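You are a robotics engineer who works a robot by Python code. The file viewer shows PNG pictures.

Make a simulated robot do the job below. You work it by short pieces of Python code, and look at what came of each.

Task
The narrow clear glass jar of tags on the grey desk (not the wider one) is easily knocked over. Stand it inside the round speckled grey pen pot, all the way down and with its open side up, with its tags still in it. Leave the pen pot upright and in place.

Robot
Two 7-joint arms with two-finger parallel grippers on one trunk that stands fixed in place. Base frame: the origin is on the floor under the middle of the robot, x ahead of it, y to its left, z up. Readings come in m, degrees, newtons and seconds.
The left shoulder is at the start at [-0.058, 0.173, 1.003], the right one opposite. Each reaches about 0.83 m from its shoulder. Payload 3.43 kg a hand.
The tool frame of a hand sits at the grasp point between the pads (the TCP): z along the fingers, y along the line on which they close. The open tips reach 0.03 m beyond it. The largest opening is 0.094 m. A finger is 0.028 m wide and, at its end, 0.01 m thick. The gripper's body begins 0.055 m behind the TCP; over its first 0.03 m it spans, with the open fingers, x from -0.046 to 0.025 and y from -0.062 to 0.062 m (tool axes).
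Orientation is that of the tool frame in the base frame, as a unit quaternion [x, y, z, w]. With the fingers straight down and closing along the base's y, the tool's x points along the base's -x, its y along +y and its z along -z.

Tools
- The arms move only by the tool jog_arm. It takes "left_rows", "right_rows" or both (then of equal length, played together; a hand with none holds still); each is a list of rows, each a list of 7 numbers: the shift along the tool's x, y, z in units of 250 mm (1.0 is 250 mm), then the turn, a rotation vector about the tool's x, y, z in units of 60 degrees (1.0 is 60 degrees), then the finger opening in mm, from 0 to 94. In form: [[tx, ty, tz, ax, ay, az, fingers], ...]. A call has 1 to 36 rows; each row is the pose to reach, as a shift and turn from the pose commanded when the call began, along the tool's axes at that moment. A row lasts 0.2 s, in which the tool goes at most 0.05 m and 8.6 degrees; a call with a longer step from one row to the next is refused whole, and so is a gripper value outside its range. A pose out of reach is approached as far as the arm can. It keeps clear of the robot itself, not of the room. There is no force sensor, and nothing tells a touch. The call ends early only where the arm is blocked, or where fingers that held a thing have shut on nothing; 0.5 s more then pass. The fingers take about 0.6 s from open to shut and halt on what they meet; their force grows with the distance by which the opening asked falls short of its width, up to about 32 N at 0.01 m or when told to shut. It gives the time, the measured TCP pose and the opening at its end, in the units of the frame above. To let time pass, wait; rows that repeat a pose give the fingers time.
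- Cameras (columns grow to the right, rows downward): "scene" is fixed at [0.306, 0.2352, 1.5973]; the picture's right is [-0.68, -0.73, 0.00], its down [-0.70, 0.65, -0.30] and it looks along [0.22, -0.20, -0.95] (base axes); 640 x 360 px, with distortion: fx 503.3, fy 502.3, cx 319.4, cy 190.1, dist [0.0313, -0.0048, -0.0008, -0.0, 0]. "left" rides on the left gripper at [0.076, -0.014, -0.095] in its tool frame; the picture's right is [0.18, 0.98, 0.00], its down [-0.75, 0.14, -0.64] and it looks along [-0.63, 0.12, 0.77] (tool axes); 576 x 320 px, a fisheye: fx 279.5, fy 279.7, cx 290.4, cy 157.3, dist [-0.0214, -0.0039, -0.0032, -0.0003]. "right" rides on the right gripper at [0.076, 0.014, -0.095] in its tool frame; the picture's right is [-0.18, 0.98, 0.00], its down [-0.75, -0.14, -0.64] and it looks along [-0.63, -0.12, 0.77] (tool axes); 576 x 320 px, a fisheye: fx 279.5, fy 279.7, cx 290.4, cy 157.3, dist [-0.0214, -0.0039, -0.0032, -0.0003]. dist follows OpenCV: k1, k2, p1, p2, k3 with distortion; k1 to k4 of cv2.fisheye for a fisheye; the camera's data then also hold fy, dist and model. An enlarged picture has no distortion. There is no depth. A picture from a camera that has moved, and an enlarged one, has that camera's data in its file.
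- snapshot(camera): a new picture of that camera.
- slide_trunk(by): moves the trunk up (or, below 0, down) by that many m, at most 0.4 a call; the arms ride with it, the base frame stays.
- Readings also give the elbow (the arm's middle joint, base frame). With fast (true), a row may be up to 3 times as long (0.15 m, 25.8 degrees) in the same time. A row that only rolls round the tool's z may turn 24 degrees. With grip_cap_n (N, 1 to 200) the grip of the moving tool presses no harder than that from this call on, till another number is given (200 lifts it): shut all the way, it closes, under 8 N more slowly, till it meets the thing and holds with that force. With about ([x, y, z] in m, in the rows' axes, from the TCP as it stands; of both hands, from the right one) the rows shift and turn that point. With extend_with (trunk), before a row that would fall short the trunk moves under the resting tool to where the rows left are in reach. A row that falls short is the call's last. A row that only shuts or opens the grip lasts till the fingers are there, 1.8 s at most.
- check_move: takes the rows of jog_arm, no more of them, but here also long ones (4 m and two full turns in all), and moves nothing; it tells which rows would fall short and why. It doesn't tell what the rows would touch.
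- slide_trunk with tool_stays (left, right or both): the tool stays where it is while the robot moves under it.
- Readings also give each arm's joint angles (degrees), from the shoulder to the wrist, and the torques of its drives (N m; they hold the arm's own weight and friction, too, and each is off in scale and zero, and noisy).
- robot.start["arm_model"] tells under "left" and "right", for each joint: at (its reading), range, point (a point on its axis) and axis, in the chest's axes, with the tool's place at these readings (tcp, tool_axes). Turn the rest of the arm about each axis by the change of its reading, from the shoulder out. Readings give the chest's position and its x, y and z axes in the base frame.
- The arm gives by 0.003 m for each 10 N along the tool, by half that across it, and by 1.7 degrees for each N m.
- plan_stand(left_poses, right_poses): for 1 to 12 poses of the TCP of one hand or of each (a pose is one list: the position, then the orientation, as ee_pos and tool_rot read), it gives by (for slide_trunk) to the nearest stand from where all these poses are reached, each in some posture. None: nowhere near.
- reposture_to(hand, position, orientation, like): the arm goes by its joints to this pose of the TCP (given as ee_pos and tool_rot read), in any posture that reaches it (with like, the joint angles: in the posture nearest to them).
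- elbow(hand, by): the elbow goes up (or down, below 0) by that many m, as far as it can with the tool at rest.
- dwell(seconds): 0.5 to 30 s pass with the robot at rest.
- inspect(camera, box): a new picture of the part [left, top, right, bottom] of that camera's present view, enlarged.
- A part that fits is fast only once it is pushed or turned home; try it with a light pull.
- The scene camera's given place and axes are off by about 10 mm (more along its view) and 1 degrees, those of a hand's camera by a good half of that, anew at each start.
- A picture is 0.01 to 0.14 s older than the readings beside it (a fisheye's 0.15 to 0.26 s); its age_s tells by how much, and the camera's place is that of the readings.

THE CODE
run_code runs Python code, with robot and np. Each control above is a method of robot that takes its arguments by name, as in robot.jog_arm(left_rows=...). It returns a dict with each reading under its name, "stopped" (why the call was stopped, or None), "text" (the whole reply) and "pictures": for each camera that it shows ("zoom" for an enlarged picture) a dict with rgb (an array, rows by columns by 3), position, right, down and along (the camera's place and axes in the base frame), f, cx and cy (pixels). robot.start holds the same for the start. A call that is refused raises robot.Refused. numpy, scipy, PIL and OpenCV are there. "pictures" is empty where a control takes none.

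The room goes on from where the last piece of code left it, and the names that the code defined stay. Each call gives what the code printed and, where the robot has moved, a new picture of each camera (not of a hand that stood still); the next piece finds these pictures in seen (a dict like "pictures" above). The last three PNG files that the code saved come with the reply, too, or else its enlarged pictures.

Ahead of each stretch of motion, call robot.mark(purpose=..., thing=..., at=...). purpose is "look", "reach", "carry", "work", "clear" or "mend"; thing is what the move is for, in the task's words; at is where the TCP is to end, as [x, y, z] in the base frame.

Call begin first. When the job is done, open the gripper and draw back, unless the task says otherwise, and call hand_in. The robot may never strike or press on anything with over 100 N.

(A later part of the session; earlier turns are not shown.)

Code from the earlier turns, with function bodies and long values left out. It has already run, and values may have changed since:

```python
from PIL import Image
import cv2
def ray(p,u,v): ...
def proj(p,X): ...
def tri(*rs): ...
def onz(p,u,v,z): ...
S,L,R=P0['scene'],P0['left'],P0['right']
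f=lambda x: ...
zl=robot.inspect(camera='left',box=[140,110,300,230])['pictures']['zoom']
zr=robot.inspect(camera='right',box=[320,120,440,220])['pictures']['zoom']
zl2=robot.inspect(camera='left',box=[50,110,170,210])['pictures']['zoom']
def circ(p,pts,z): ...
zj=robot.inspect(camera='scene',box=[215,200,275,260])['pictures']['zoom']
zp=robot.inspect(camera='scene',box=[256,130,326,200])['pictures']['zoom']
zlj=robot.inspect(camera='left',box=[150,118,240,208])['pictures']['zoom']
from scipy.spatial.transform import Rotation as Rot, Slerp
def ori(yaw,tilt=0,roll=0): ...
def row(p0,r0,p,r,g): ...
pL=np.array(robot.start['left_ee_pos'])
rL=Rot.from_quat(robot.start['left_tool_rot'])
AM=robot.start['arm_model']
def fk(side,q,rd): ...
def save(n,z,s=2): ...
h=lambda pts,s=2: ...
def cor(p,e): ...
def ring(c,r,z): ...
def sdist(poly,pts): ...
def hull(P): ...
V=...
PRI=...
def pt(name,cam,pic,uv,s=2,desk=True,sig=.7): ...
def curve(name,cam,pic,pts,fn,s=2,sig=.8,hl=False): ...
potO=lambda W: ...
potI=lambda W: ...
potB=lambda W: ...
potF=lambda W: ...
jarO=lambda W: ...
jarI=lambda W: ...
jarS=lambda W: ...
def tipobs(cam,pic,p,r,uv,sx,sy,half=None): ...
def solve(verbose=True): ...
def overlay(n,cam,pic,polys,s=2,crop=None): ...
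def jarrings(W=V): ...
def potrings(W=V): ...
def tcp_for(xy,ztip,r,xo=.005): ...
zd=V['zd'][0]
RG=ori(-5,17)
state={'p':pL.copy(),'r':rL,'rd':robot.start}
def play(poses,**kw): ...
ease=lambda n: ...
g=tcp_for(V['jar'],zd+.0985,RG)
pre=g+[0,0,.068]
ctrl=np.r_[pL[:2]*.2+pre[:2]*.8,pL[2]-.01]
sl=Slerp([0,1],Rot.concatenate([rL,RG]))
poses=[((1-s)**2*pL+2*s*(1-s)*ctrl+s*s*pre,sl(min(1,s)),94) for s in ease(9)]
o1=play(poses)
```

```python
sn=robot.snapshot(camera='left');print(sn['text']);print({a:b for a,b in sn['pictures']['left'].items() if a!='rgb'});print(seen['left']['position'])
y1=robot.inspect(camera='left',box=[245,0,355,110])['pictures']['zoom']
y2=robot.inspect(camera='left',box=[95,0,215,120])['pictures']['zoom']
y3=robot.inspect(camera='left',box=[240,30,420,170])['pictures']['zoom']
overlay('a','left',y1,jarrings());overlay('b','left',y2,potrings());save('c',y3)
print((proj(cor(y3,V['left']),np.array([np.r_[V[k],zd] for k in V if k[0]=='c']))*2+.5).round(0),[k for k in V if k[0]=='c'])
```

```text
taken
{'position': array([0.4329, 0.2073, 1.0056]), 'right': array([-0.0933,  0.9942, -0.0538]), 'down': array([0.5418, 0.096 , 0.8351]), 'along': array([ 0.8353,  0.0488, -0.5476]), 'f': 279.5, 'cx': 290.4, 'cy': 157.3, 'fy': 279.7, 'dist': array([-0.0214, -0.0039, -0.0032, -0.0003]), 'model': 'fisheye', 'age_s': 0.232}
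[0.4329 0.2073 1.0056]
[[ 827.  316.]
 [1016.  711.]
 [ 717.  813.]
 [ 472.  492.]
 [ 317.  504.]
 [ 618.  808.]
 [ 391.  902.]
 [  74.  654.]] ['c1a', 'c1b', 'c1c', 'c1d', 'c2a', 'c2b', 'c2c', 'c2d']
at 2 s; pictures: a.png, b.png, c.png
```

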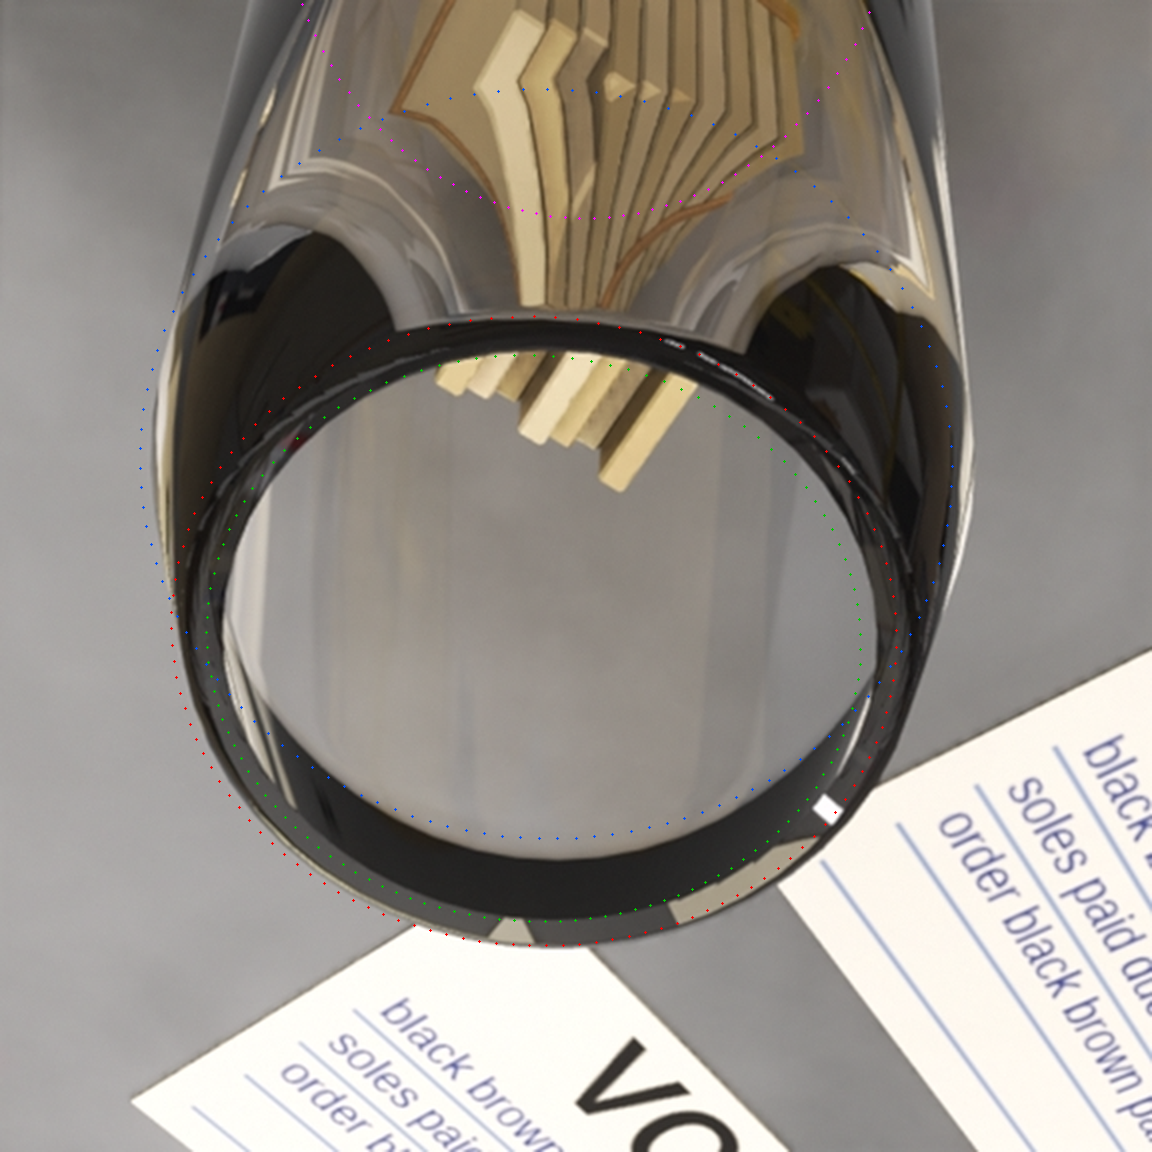

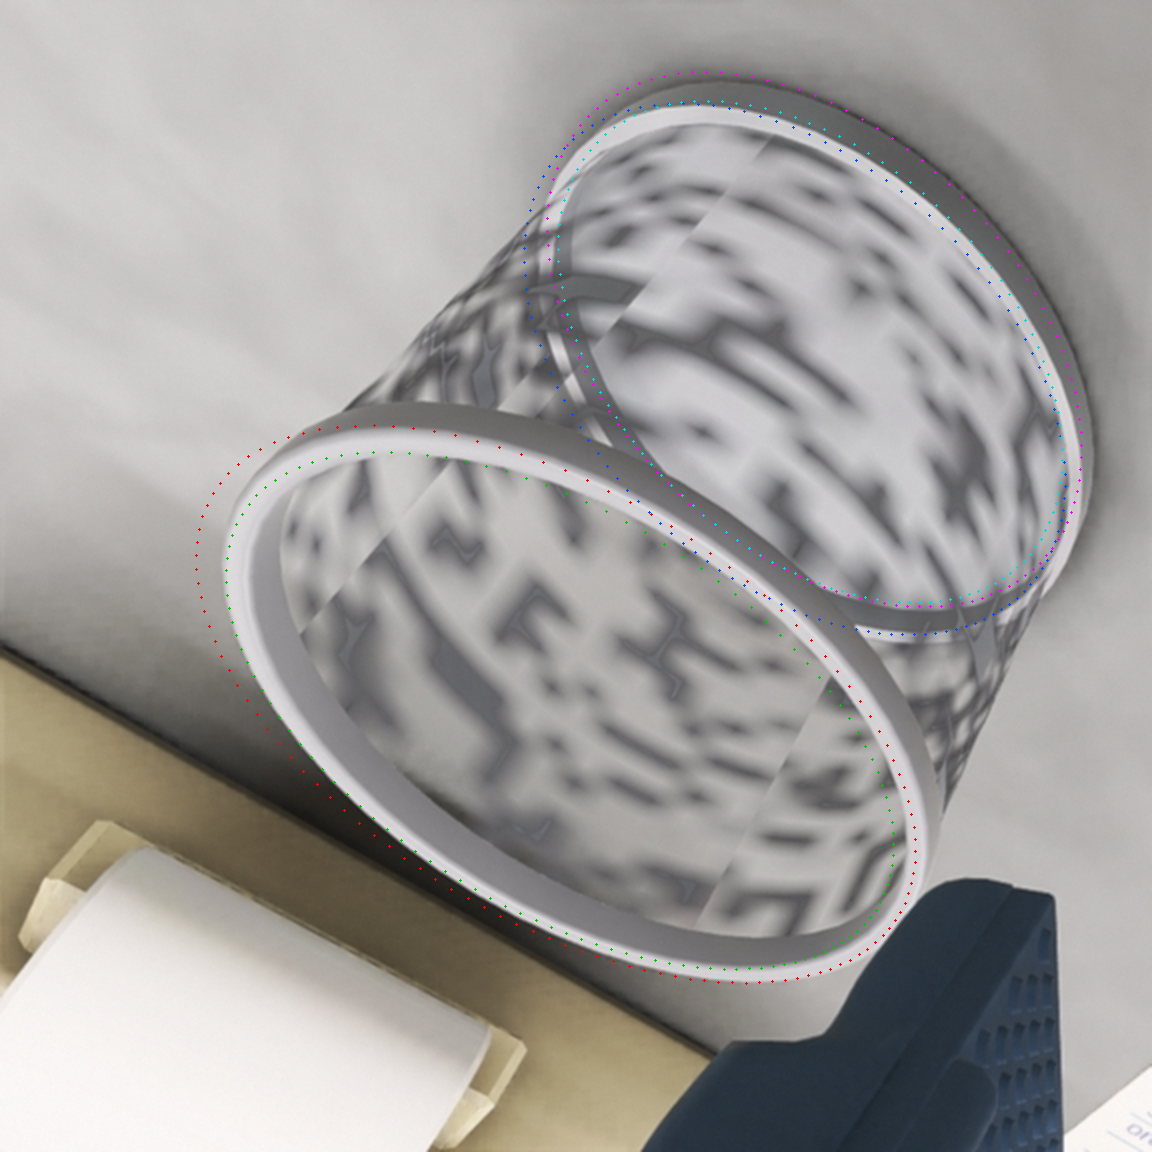

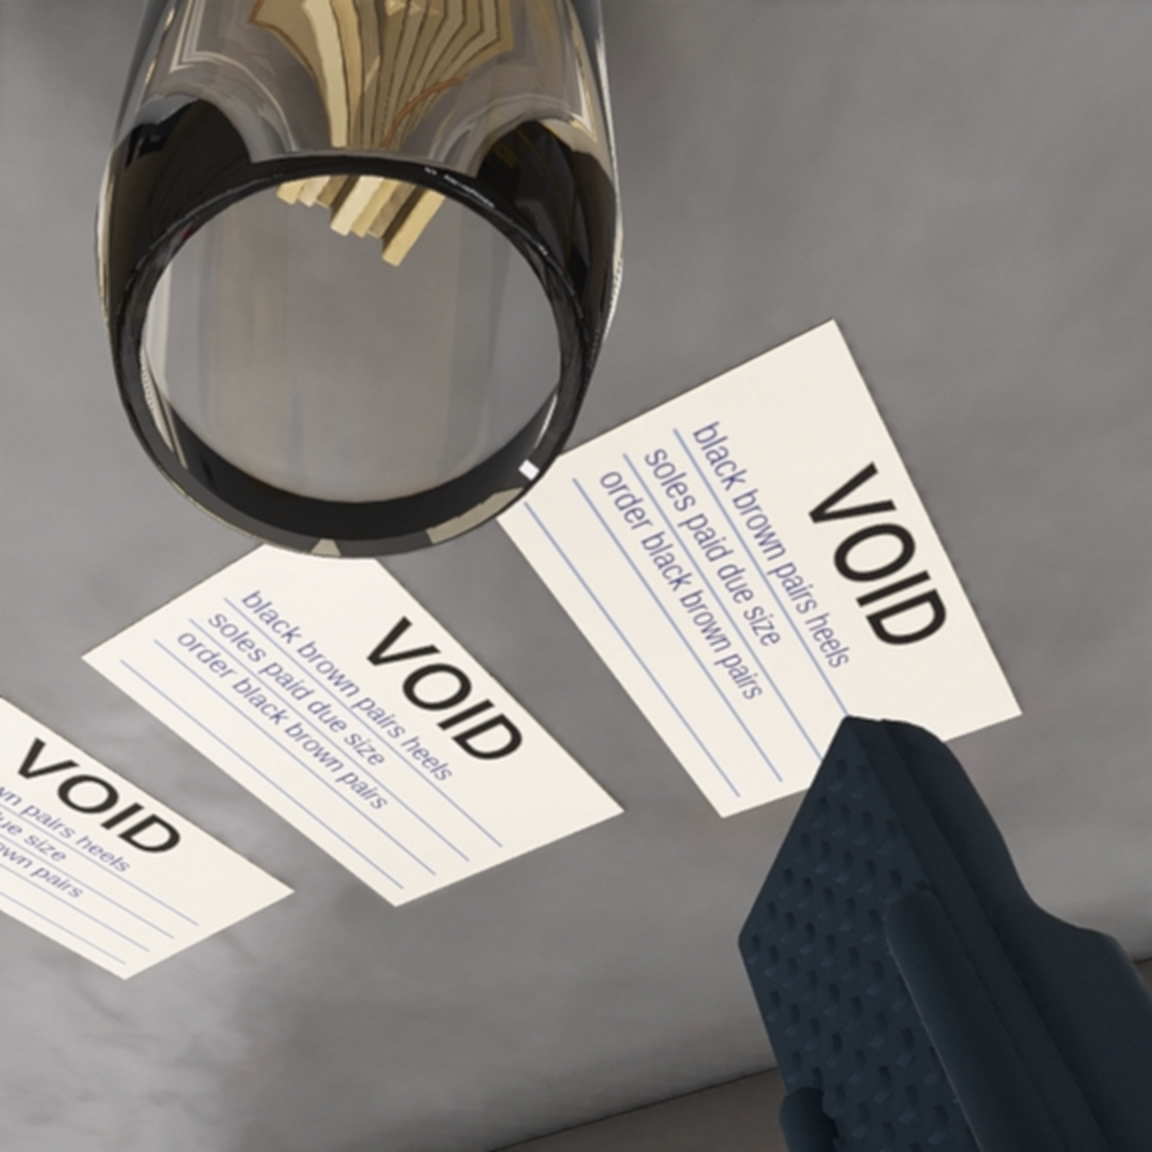

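```python
def view(name,*pics):
    V[name]=np.zeros(6);PRI[name]=(np.zeros(6),np.array([.0005]*3+[.0015]*3))
    for p in pics:p['view']=name
view('cv0',zl,zl2,zlj);view('cv1',y1,y2,y3);view('cvr',zr)
for n,uv in dict(c1a=(834,319),c1b=(1023,713),c1c=(722,818),c2b=(625,812),c2c=(396,907),c2d=(81,658)).items(): pt(n,'left',y3,uv)
curve('jarO','left',y1,[(560,948),(410,926),(780,883),(872,790)],jarO,sig=1.5)
curve('jarI','left',y1,[(540,351),(223,610),(877,650),(440,367),(697,383)],jarI,sig=1.5)
curve('jarS','left',y1,[(153,450),(974,460),(932,0),(248,0),(180,300),(953,250),(946,605),(170,600)],jarS,hl=True,sig=1.5)
curve('potO','left',y2,[(222,570),(760,982),(400,841),(560,937),(880,945)],potO,sig=1.2)
curve('potI','left',y2,[(400,452),(600,502),(830,677),(905,840),(720,577)],potI,sig=1.2)
curve('potB','left',y2,[(700,115),(900,183),(1075,480),(920,638),(547,230)],potB,sig=1.2)
curve('potF','left',y2,[(720,79),(900,142)],potF,sig=1.5)
solve()
overlay('a','left',y1,jarrings())
save('b',robot.inspect(camera='left',box=[150,110,330,240])['pictures']['zoom'],1.5)
save('c',robot.inspect(camera='left',box=[400,130,540,290])['pictures']['zoom'],1.5)
```

```text
scene [-11.7  -3.6  -8.5   0.2 -11.1  15. ] +- [1.9 2.  2.2 2.4 2.3 2.7]
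left [ 0.3 -1.8  1.6  4.  -2.2 -4.5] +- [0.4 0.9 1.8 2.  2.3 1.9]
right [-3.3  4.   1.2 -1.3 -7.1 -4.2] +- [0.5 1.  1.8 2.9 3.  2.4]
zd [739.] +- [2.2]
pot [574.2  80.4  41.   38.3  98.4   9.8  40.3] +- [1.8 0.7 0.2 0.2 0.5 0.4 0.2]
jar [537.8 213.2  29.9  25.4  22.7 120.6 102.6   4.1] +- [1.6 0.5 0.2 0.2 0.1 0.7 1.1 0.7]
tip [13.5 47.7 29. ] +- [0.2 0.6 1.4]
potB scene [ 0.2 -0.3  2.7]
potO right [ 2.   0.4  0.4 -0.5]
jarS scene [-0.4  1.6  0.7  3.3  2.   0.6]
jarO left [ 0.3 -1.9]
jarS left [ 2.5 -1.  -1.8 -0.2 -1.1 -0.3]
at 2 s; pictures: a.png, b.png, c.png
```

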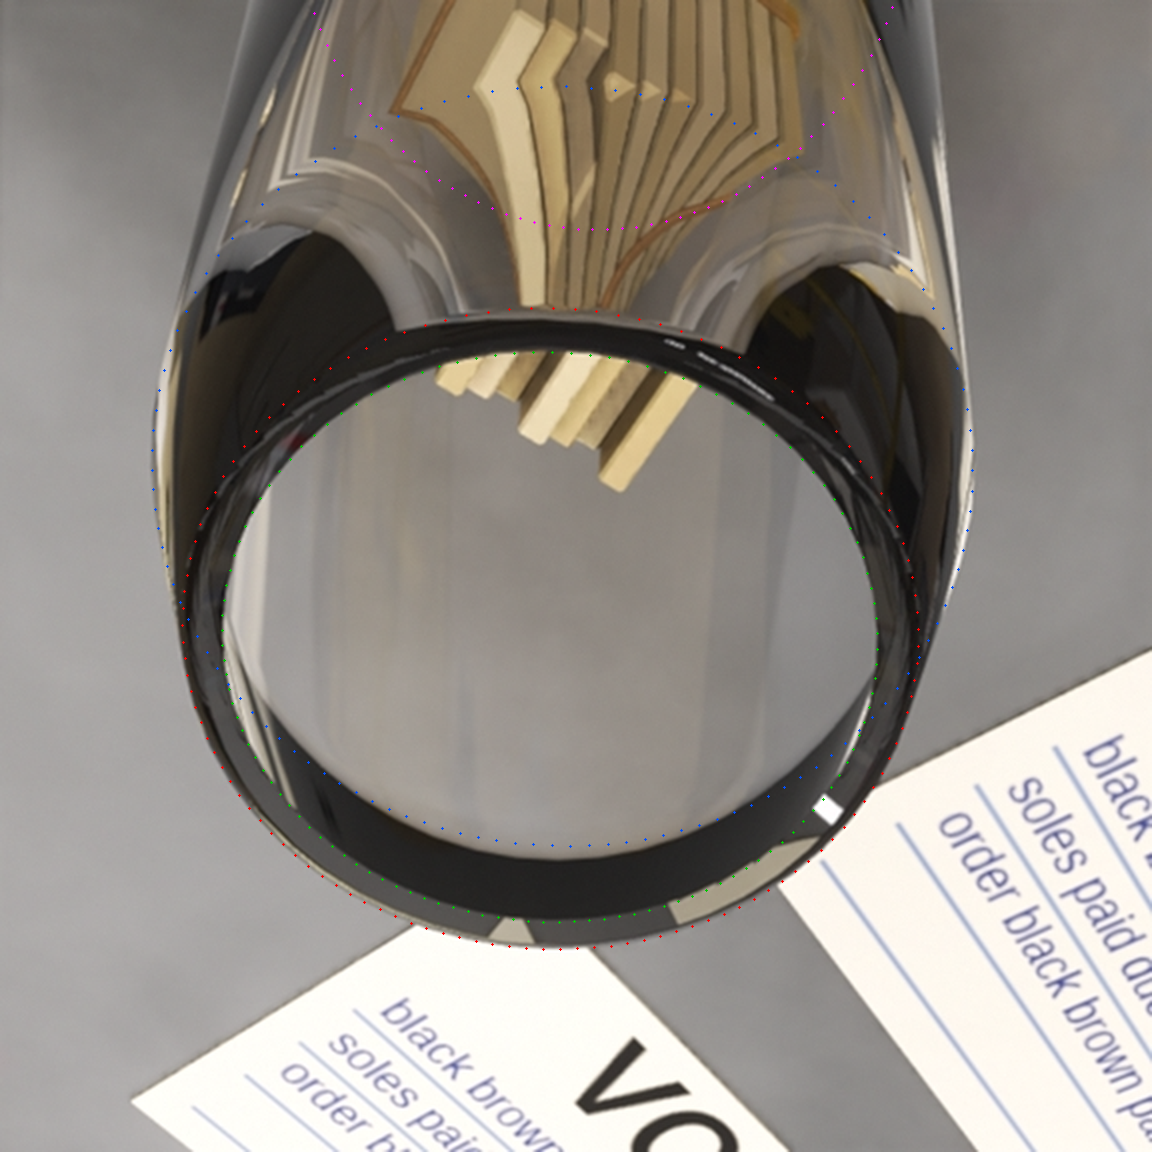

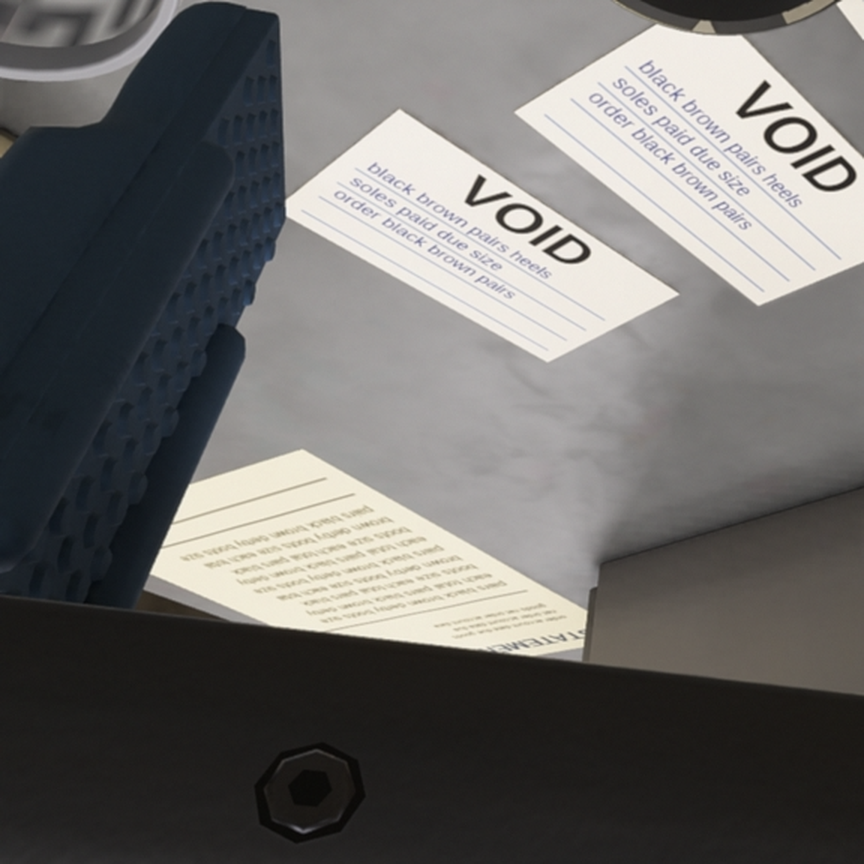

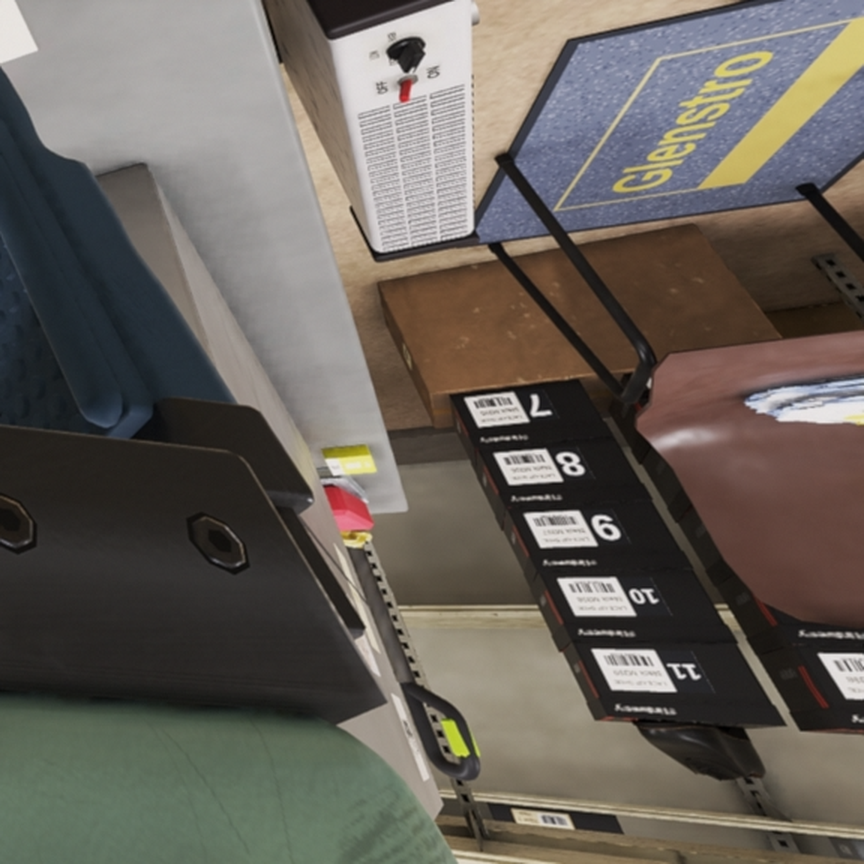

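```python
zd=V['zd'][0];print((V['cv1']*1000).round(2))
g=tcp_for(V['jar'],zd+.0988,RG)
off=np.array(o1['left_ee_pos'])-state['p']
tgt=g-off*.7;p0=state['p'].copy()
o2=play([(p0+(tgt-p0)*s,RG,94-22*s) for s in ease(6)]);print('goal',g.round(4))
w1=robot.inspect(camera='left',box=[190,40,390,220])['pictures']['zoom']
w2=robot.inspect(camera='left',box=[50,20,220,190])['pictures']['zoom']
def tips(o):
    p=np.array(o['left_ee_pos']);r=Rot.from_quat(o['left_tool_rot']);t=V['tip']+[0,o['left_grip_width']/2-.047,0]
    return np.array([p+r.apply(t*[sx,sy,1]) for sy in(-1,1) for sx in np.linspace(-1,1,9)])
overlay('a','left',w1,jarrings()+[tips(o2)]);overlay('b','left',w2,potrings())
```

```text
[-0.19  0.01 -0.05  1.35 -1.21 -1.67]
clock: 4.3
left_ee_pos: [0.5346, 0.2076, 0.8726]
left_tool_rot: [0.044, 0.988, -0.006, 0.151]
left_grip_width: 0.071
left_joint angles: [-0.8, 38.7, -0.1, 74.3, -24.7, 43.3, 5.4]
left_joint torques: [2.06, -7.32, 0.22, -3.29, -0.07, -0.14, 0.04]
left_elbow: [0.1991, 0.2509, 1.183]
right_ee_pos: [0.2959, -0.0175, 1.0413]
right_tool_rot: [0.0, 1.0, 0.002, 0.0]
right_grip_width: 0.0942
right_joint angles: [-35.2, 14.5, 3.6, 98.7, -22.5, 74.3, 44.9]
right_joint torques: [-5.12, -8.97, 1.83, -5.17, 0.1, 0.07, -0.04]
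right_elbow: [0.0792, -0.2127, 1.2976]
left joints allow a turn about the tool's z of: [200.0, -210.0]
trunk travel left (down, up): [-0.28, 0.055]
chest position: [-0.0876, -0.0041, 1.009]
chest axes: [[0.9899, 0.0004, -0.1416], [0.0, 1.0, 0.0031], [0.1416, -0.0031, 0.9899]]
cmd [0.5335 0.2142 0.8667] rot err [-0.05 -0.38  0.11]
goal [0.534  0.2135 0.8675]
at 4 s; pictures: scene, left, a.png, b.png
```

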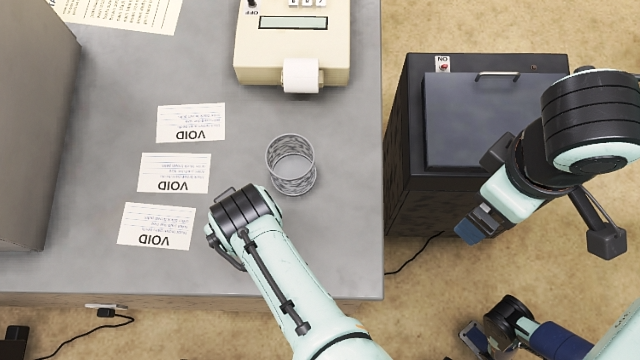

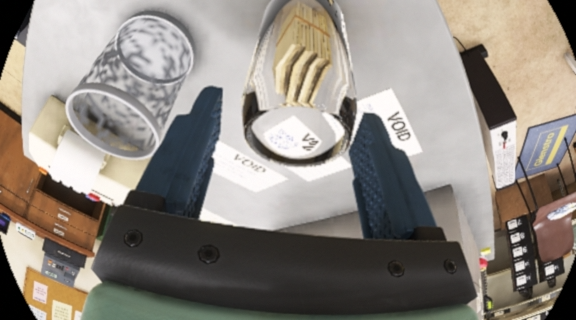

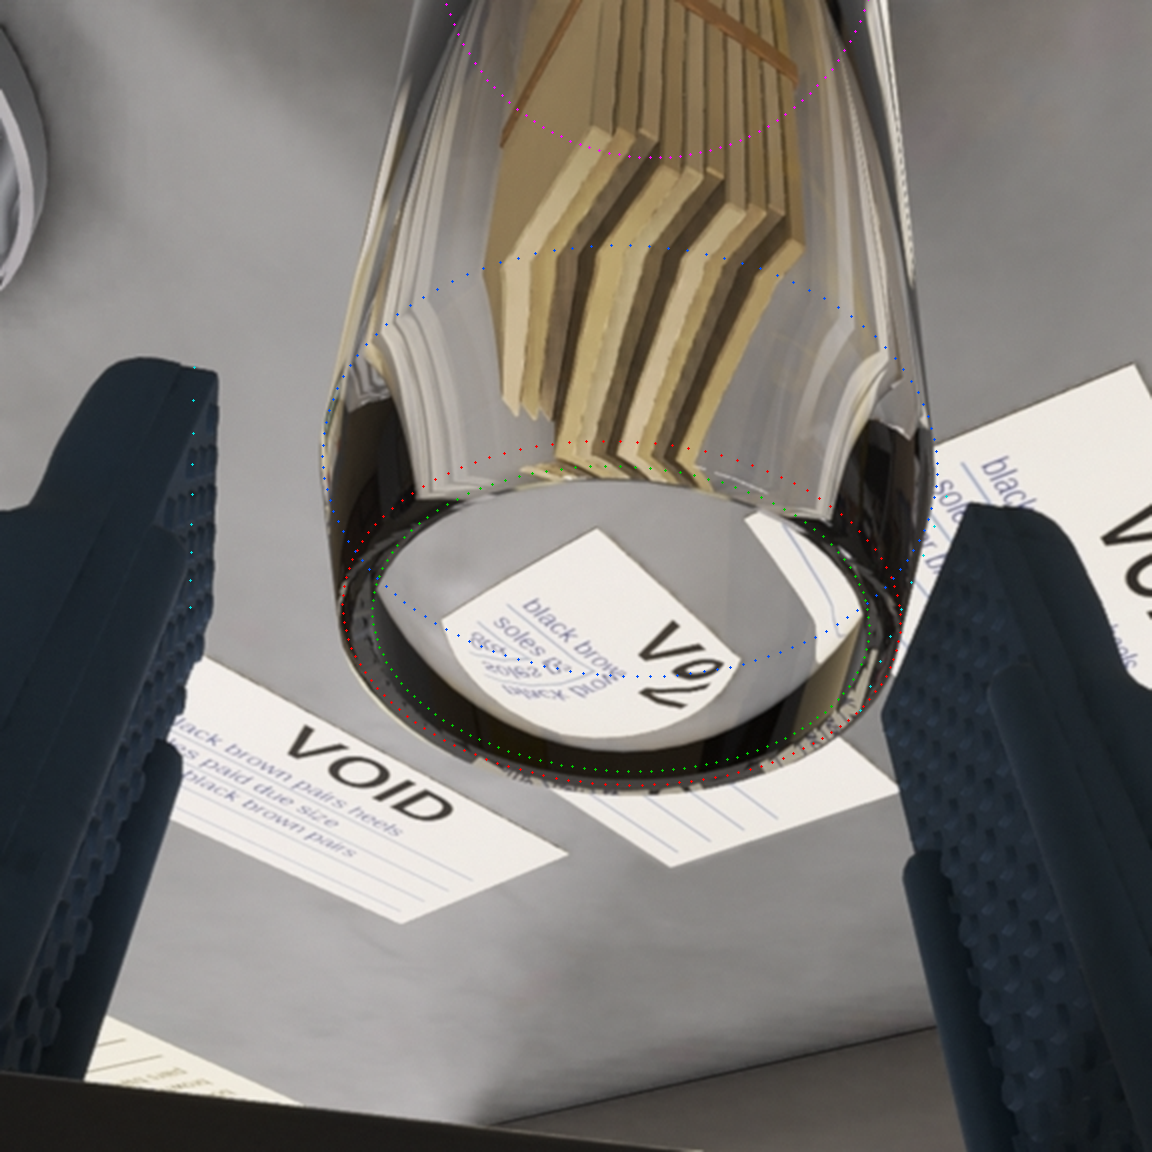

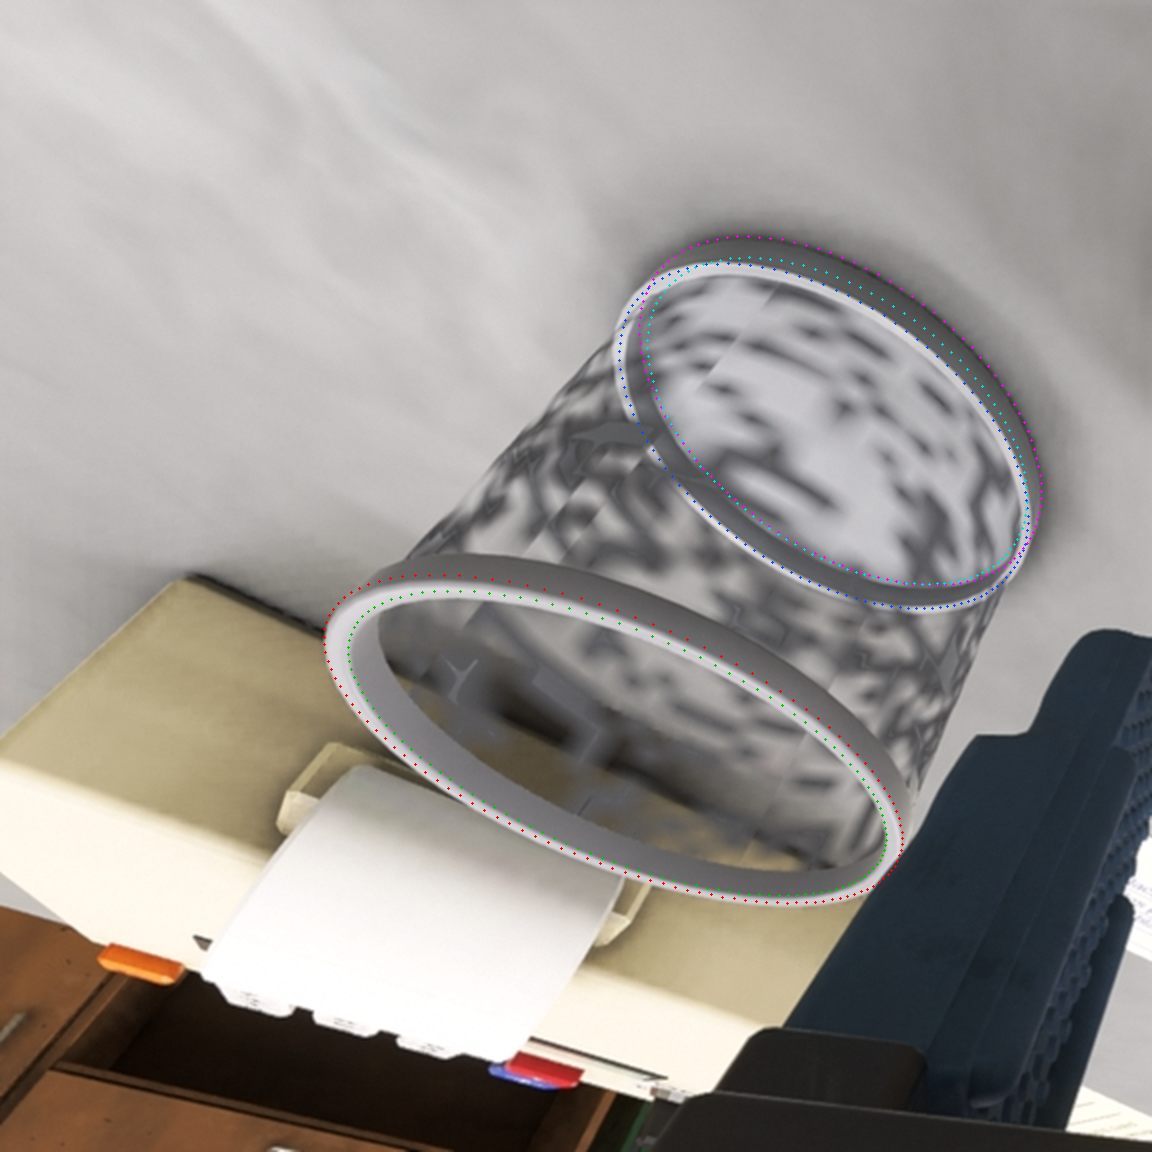

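```python
sr=robot.snapshot(camera='right');ss=robot.snapshot(camera='scene')
print(sr['text'],[k for k in sr])
save('a',sr['pictures']['right'],2.5);save('b',ss['pictures']['scene'],2.5)
for o in (robot.start,o1,o2):
    for s in('left','right'):
        p,Rm,pts=fk(s,o[s+'_joint angles'],o);print(s,p.round(4),o[s+'_ee_pos'])
print(fk('left',o2['left_joint angles'],o2)[2].round(3))
```

```text
taken ['stopped', 'text', 'taken', 'pictures']
left [0.3539 0.3253 0.9828] [0.354, 0.3253, 0.9824]
right [ 0.2967 -0.0139  1.0417] [0.2965, -0.0143, 1.0425]
left [0.5337 0.2119 0.9361] [0.535, 0.212, 0.9382]
right [ 0.2967 -0.0141  1.0418] [0.2965, -0.0143, 1.0425]
left [0.5347 0.2075 0.8745] [0.5346, 0.2076, 0.8726]
right [ 0.2966 -0.0189  1.0428] [0.2959, -0.0175, 1.0413]
[[-0.079  0.116  0.858]
 [-0.058  0.169  1.005]
 [ 0.012  0.194  1.067]
 [ 0.2    0.245  1.187]
 [ 0.3    0.242  1.169]
 [ 0.474  0.213  1.07 ]
 [ 0.494  0.211  1.003]]
at 4 s; pictures: a.png, b.png
```

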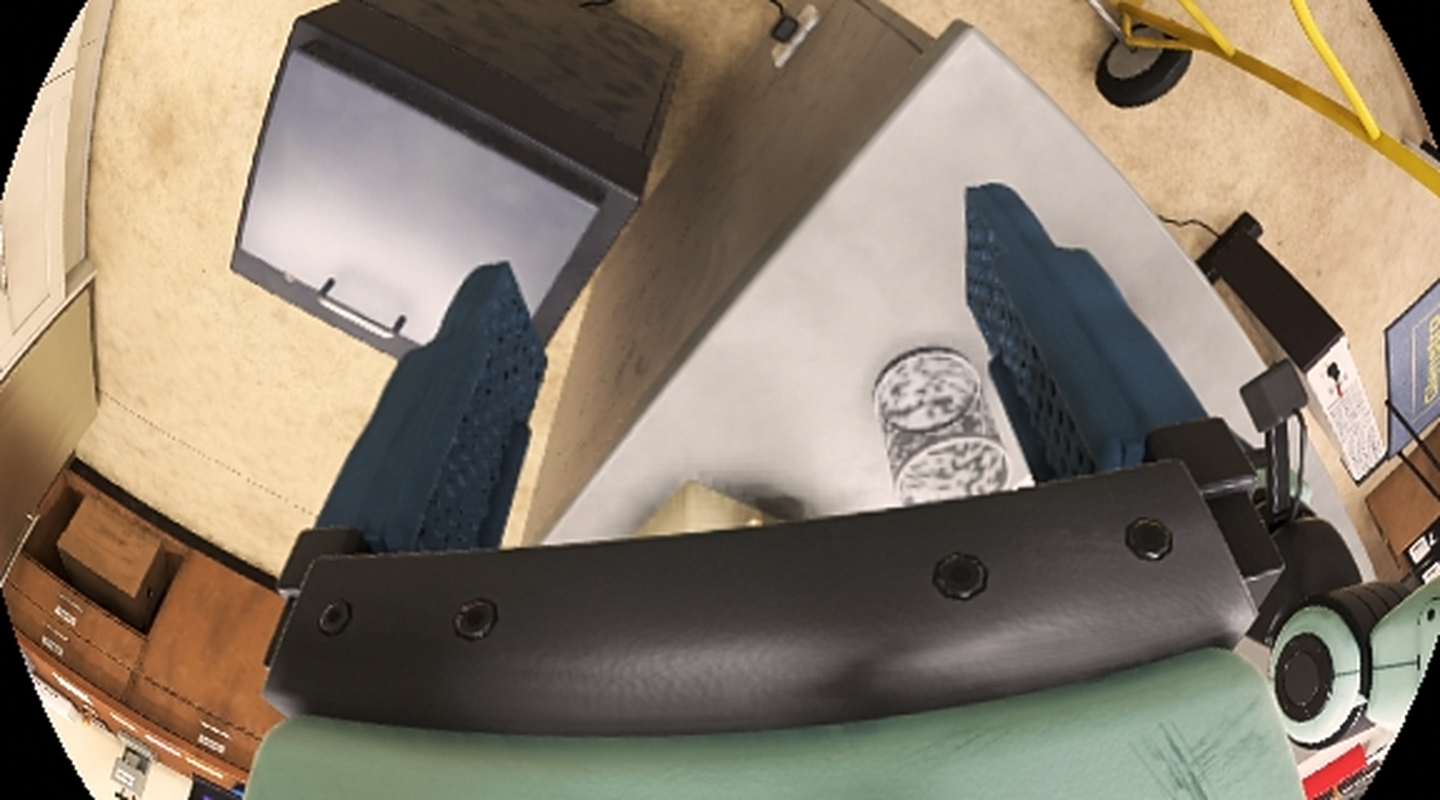

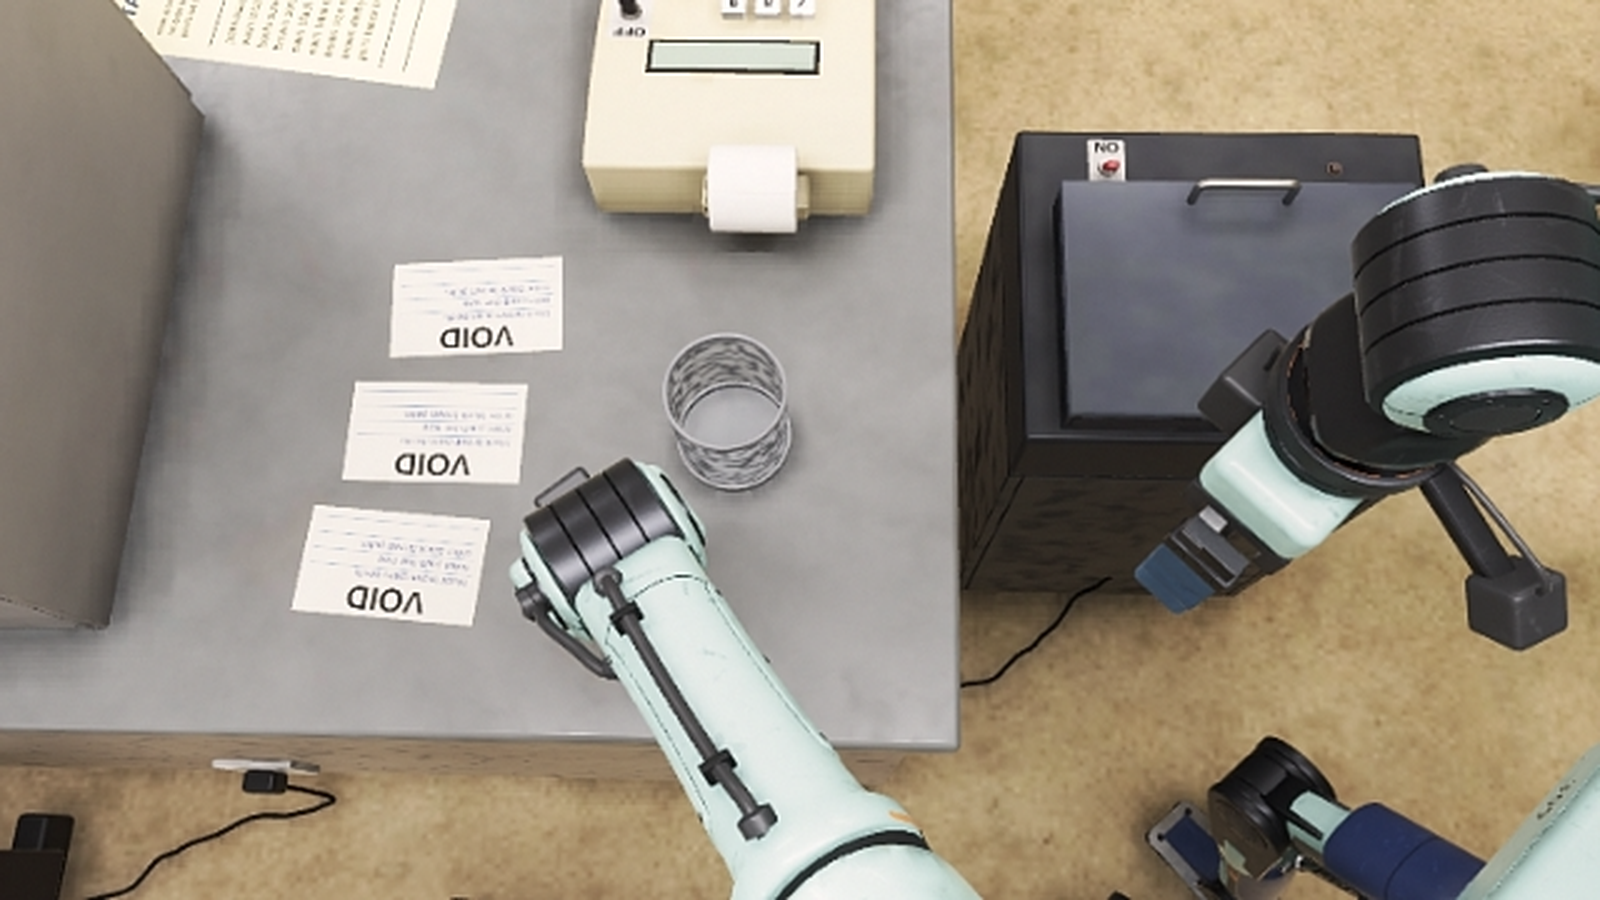

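```python
Lc,Rc=cor(L,V['left']),cor(R,V['right'])
for l,r in [((915,120),(1143,65)),((990,105),(1230,52)),((1110,220),(1376,135)),((990,105),(1376,135)),((1110,220),(1230,52))]:
    print(l,r,tri(ray(Lc,f(l[0]),f(l[1])),ray(Rc,f(r[0]),f(r[1]))))
for uv in [(1327,500),(1400,680),(1370,790),(1285,0)]:
    o,d=ray(Lc,f(uv[0]),f(uv[1]));print(uv,o.round(3),d.round(3))
def axes(side,q,rd):
    m=AM[side];Rm=np.eye(3);out=[]
    for i in range(7):
        a=np.array(m['axis'][i]);out.append(Rm@a);Rm=Rm@Rot.from_rotvec(a*np.radians(q[i]-m['at'][i])).as_matrix()
    return np.array(out)@np.array(rd['chest axes'])
q2=o2['left_joint angles'];A=axes('left',q2,o2);PT=fk('left',q2,o2)[2]
dt=np.array(o2['left_joint torques'])-o1['left_joint torques'];print(dt,A.round(2))
for c in [(0.1,0.26,1.09),(0.2,0.29,1.14),(0.25,0.28,1.14),(0.28,0.275,1.135),(0.32,0.27,1.12)]:
    J=np.array([np.cross(A[i],np.array(c)-PT[i]) for i in range(4)])
    if c[0]<.19:J[3]=0
    F=np.linalg.lstsq(J,-dt[:4],rcond=.1)[0];print(c,F.round(1),(J@F+dt[:4]).round(2))
save('a',robot.inspect(camera='scene',box=[150,280,450,360])['pictures']['zoom'])
save('b',robot.snapshot(camera='left')['pictures']['left'],2.5)
save('c',robot.inspect(camera='right',box=[440,0,576,320])['pictures']['zoom'],1.5)
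```

```text
(915, 120) (1143, 65) (array([0.50994731, 0.62978797, 0.1018616 ]), [0.0027399791248620413, 0.0027399791248620283])
(990, 105) (1230, 52) (array([0.41295239, 0.62616174, 0.35107951]), [0.001895613051242311, 0.0018956130512422784])
(1110, 220) (1376, 135) (array([0.41242704, 0.62762846, 0.64120109]), [0.0013629134049909534, 0.001362913404990945])
(990, 105) (1376, 135) (array([0.34082674, 0.42918905, 0.79924115]), [0.01272246418935683, 0.012722464189356993])
(1110, 220) (1230, 52) (array([ 0.63226092,  1.22284346, -0.2897897 ]), [0.08391567335415566, 0.08391567335415567])
(1327, 500) [0.277 0.311 1.076] [ 0.354  0.845 -0.401]
(1400, 680) [0.277 0.311 1.076] [ 0.402  0.905 -0.141]
(1370, 790) [0.277 0.311 1.076] [ 0.484  0.875 -0.032]
(1285, 0) [0.277 0.311 1.076] [-0.161  0.669 -0.726]
[ 8.15  9.46 -1.92  2.13  0.09  0.09 -0.07] [[ 0.13  0.34  0.93]
 [-0.03  0.94 -0.34]
 [-0.72 -0.26 -0.64]
 [-0.04  0.94 -0.34]
 [-0.86  0.14  0.49]
 [ 0.18  0.98  0.03]
 [-0.3   0.03  0.95]]
(0.1, 0.26, 1.09) [ -9.7 -46.5  67.8] [-0.44  0.47 -2.1   2.13]
(0.2, 0.29, 1.14) [ -8.4 -27.7  40.7] [-0.36  0.29 -1.25  2.35]
(0.25, 0.28, 1.14) [ 10.  -14.2  42.6] [-0.06  0.02 -0.17  0.  ]
(0.28, 0.275, 1.135) [ -1.1 -15.6  34.3] [ 0.12 -0.03  0.32 -0.  ]
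(0.32, 0.27, 1.12) [ -8.4 -14.8  28.3] [ 0.37 -0.06  0.84 -0.  ]
at 4 s; pictures: a.png, b.png, c.png
```

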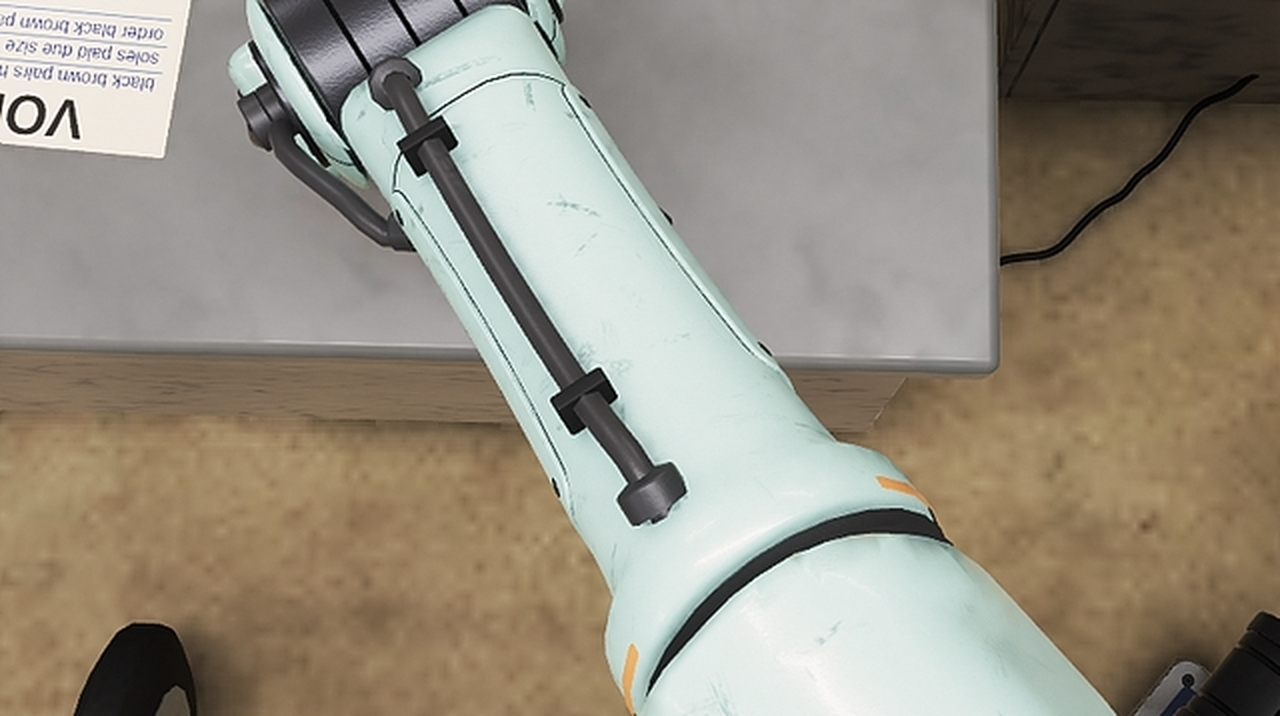

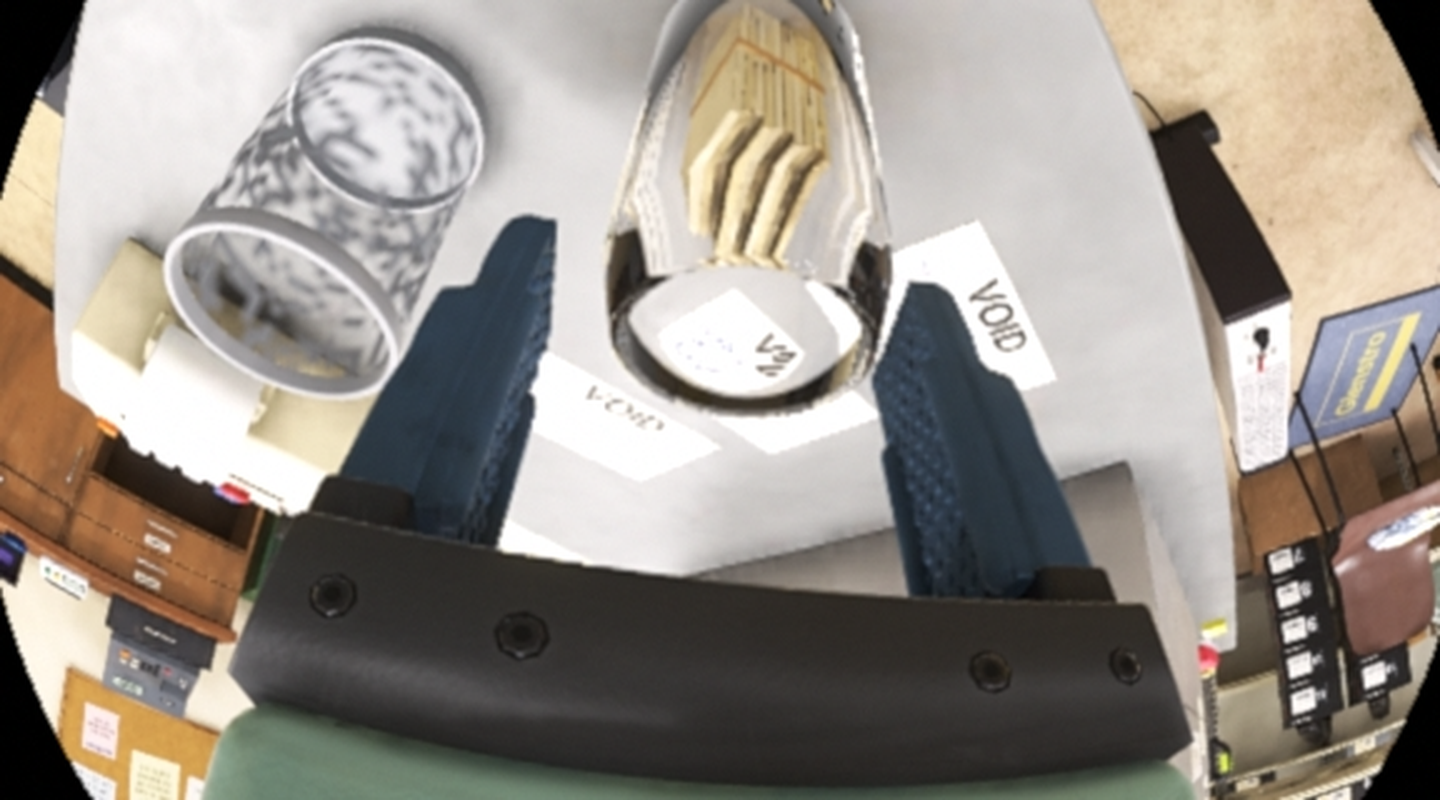

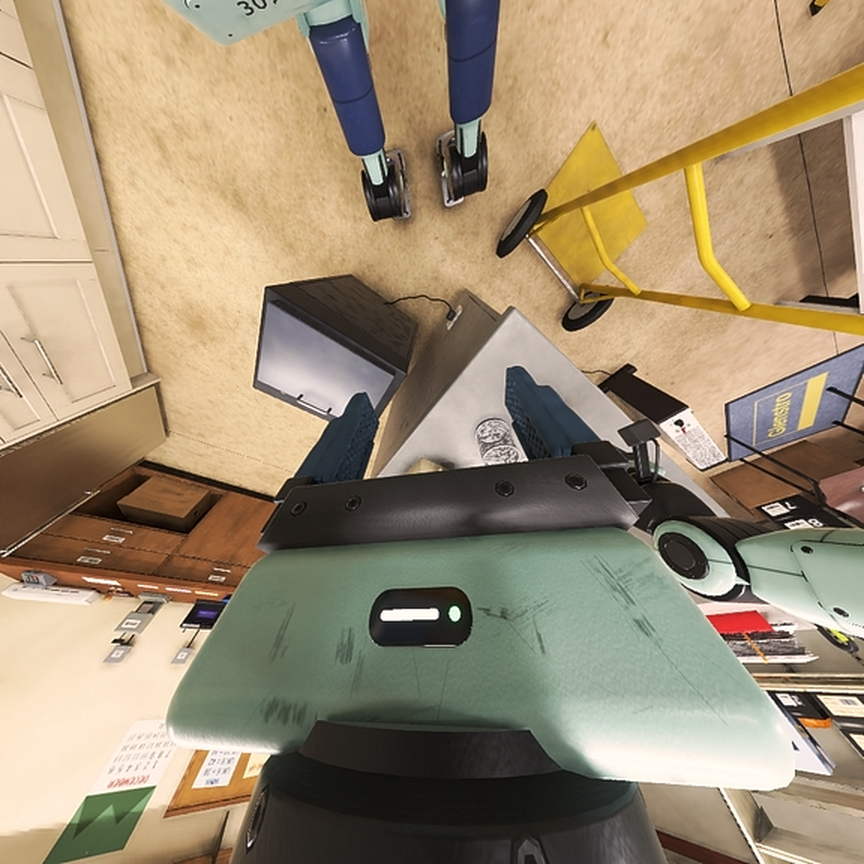

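```python
ow=robot.inspect(camera='right',box=[440,0,576,320]);wd=ow['pictures']['zoom'];print(ow['text'],{a:b for a,b in wd.items() if a!='rgb'})
wc=cor(wd,V['right'])
print('check',proj(wc,np.array([[.412,.627,.641],[.413,.626,.351],[.574,.08,.745]]))*1.5)
print('near post',onz(wc,693/1.5,156/1.5,.641),onz(wc,584/1.5,203/1.5,.351),'wheel',onz(wc,521/1.5,223/1.5,.102))
save('a',y1 if False else o1['pictures']['left'] if 'left' in o1['pictures'] else sn['pictures']['left'],2)
im=Image.fromarray(L['rgb']).crop((476,160,576,320));im.resize((700,1120),Image.LANCZOS).save('b.png')
```

```text
0.48 times; it has an f, cx and cy of its own {'position': array([ 0.2192, -0.0045,  1.1364]), 'right': array([0.1826, 0.9832, 0.0034]), 'down': array([ 0.7533, -0.1421,  0.6421]), 'along': array([ 0.6319, -0.1146, -0.7665]), 'f': 134.3, 'cx': 287.8, 'cy': 287.8, 'age_s': 0.156}
check [[746.94084597 305.76178656]
 [638.34533689 291.30494808]
 [492.05056322 431.65406729]]
near post [0.17399337 0.39519213 0.641     ] [0.1779937 0.3997591 0.351    ] wheel [0.17378029 0.32144989 0.102     ]
at 4 s; pictures: a.png, b.png
```

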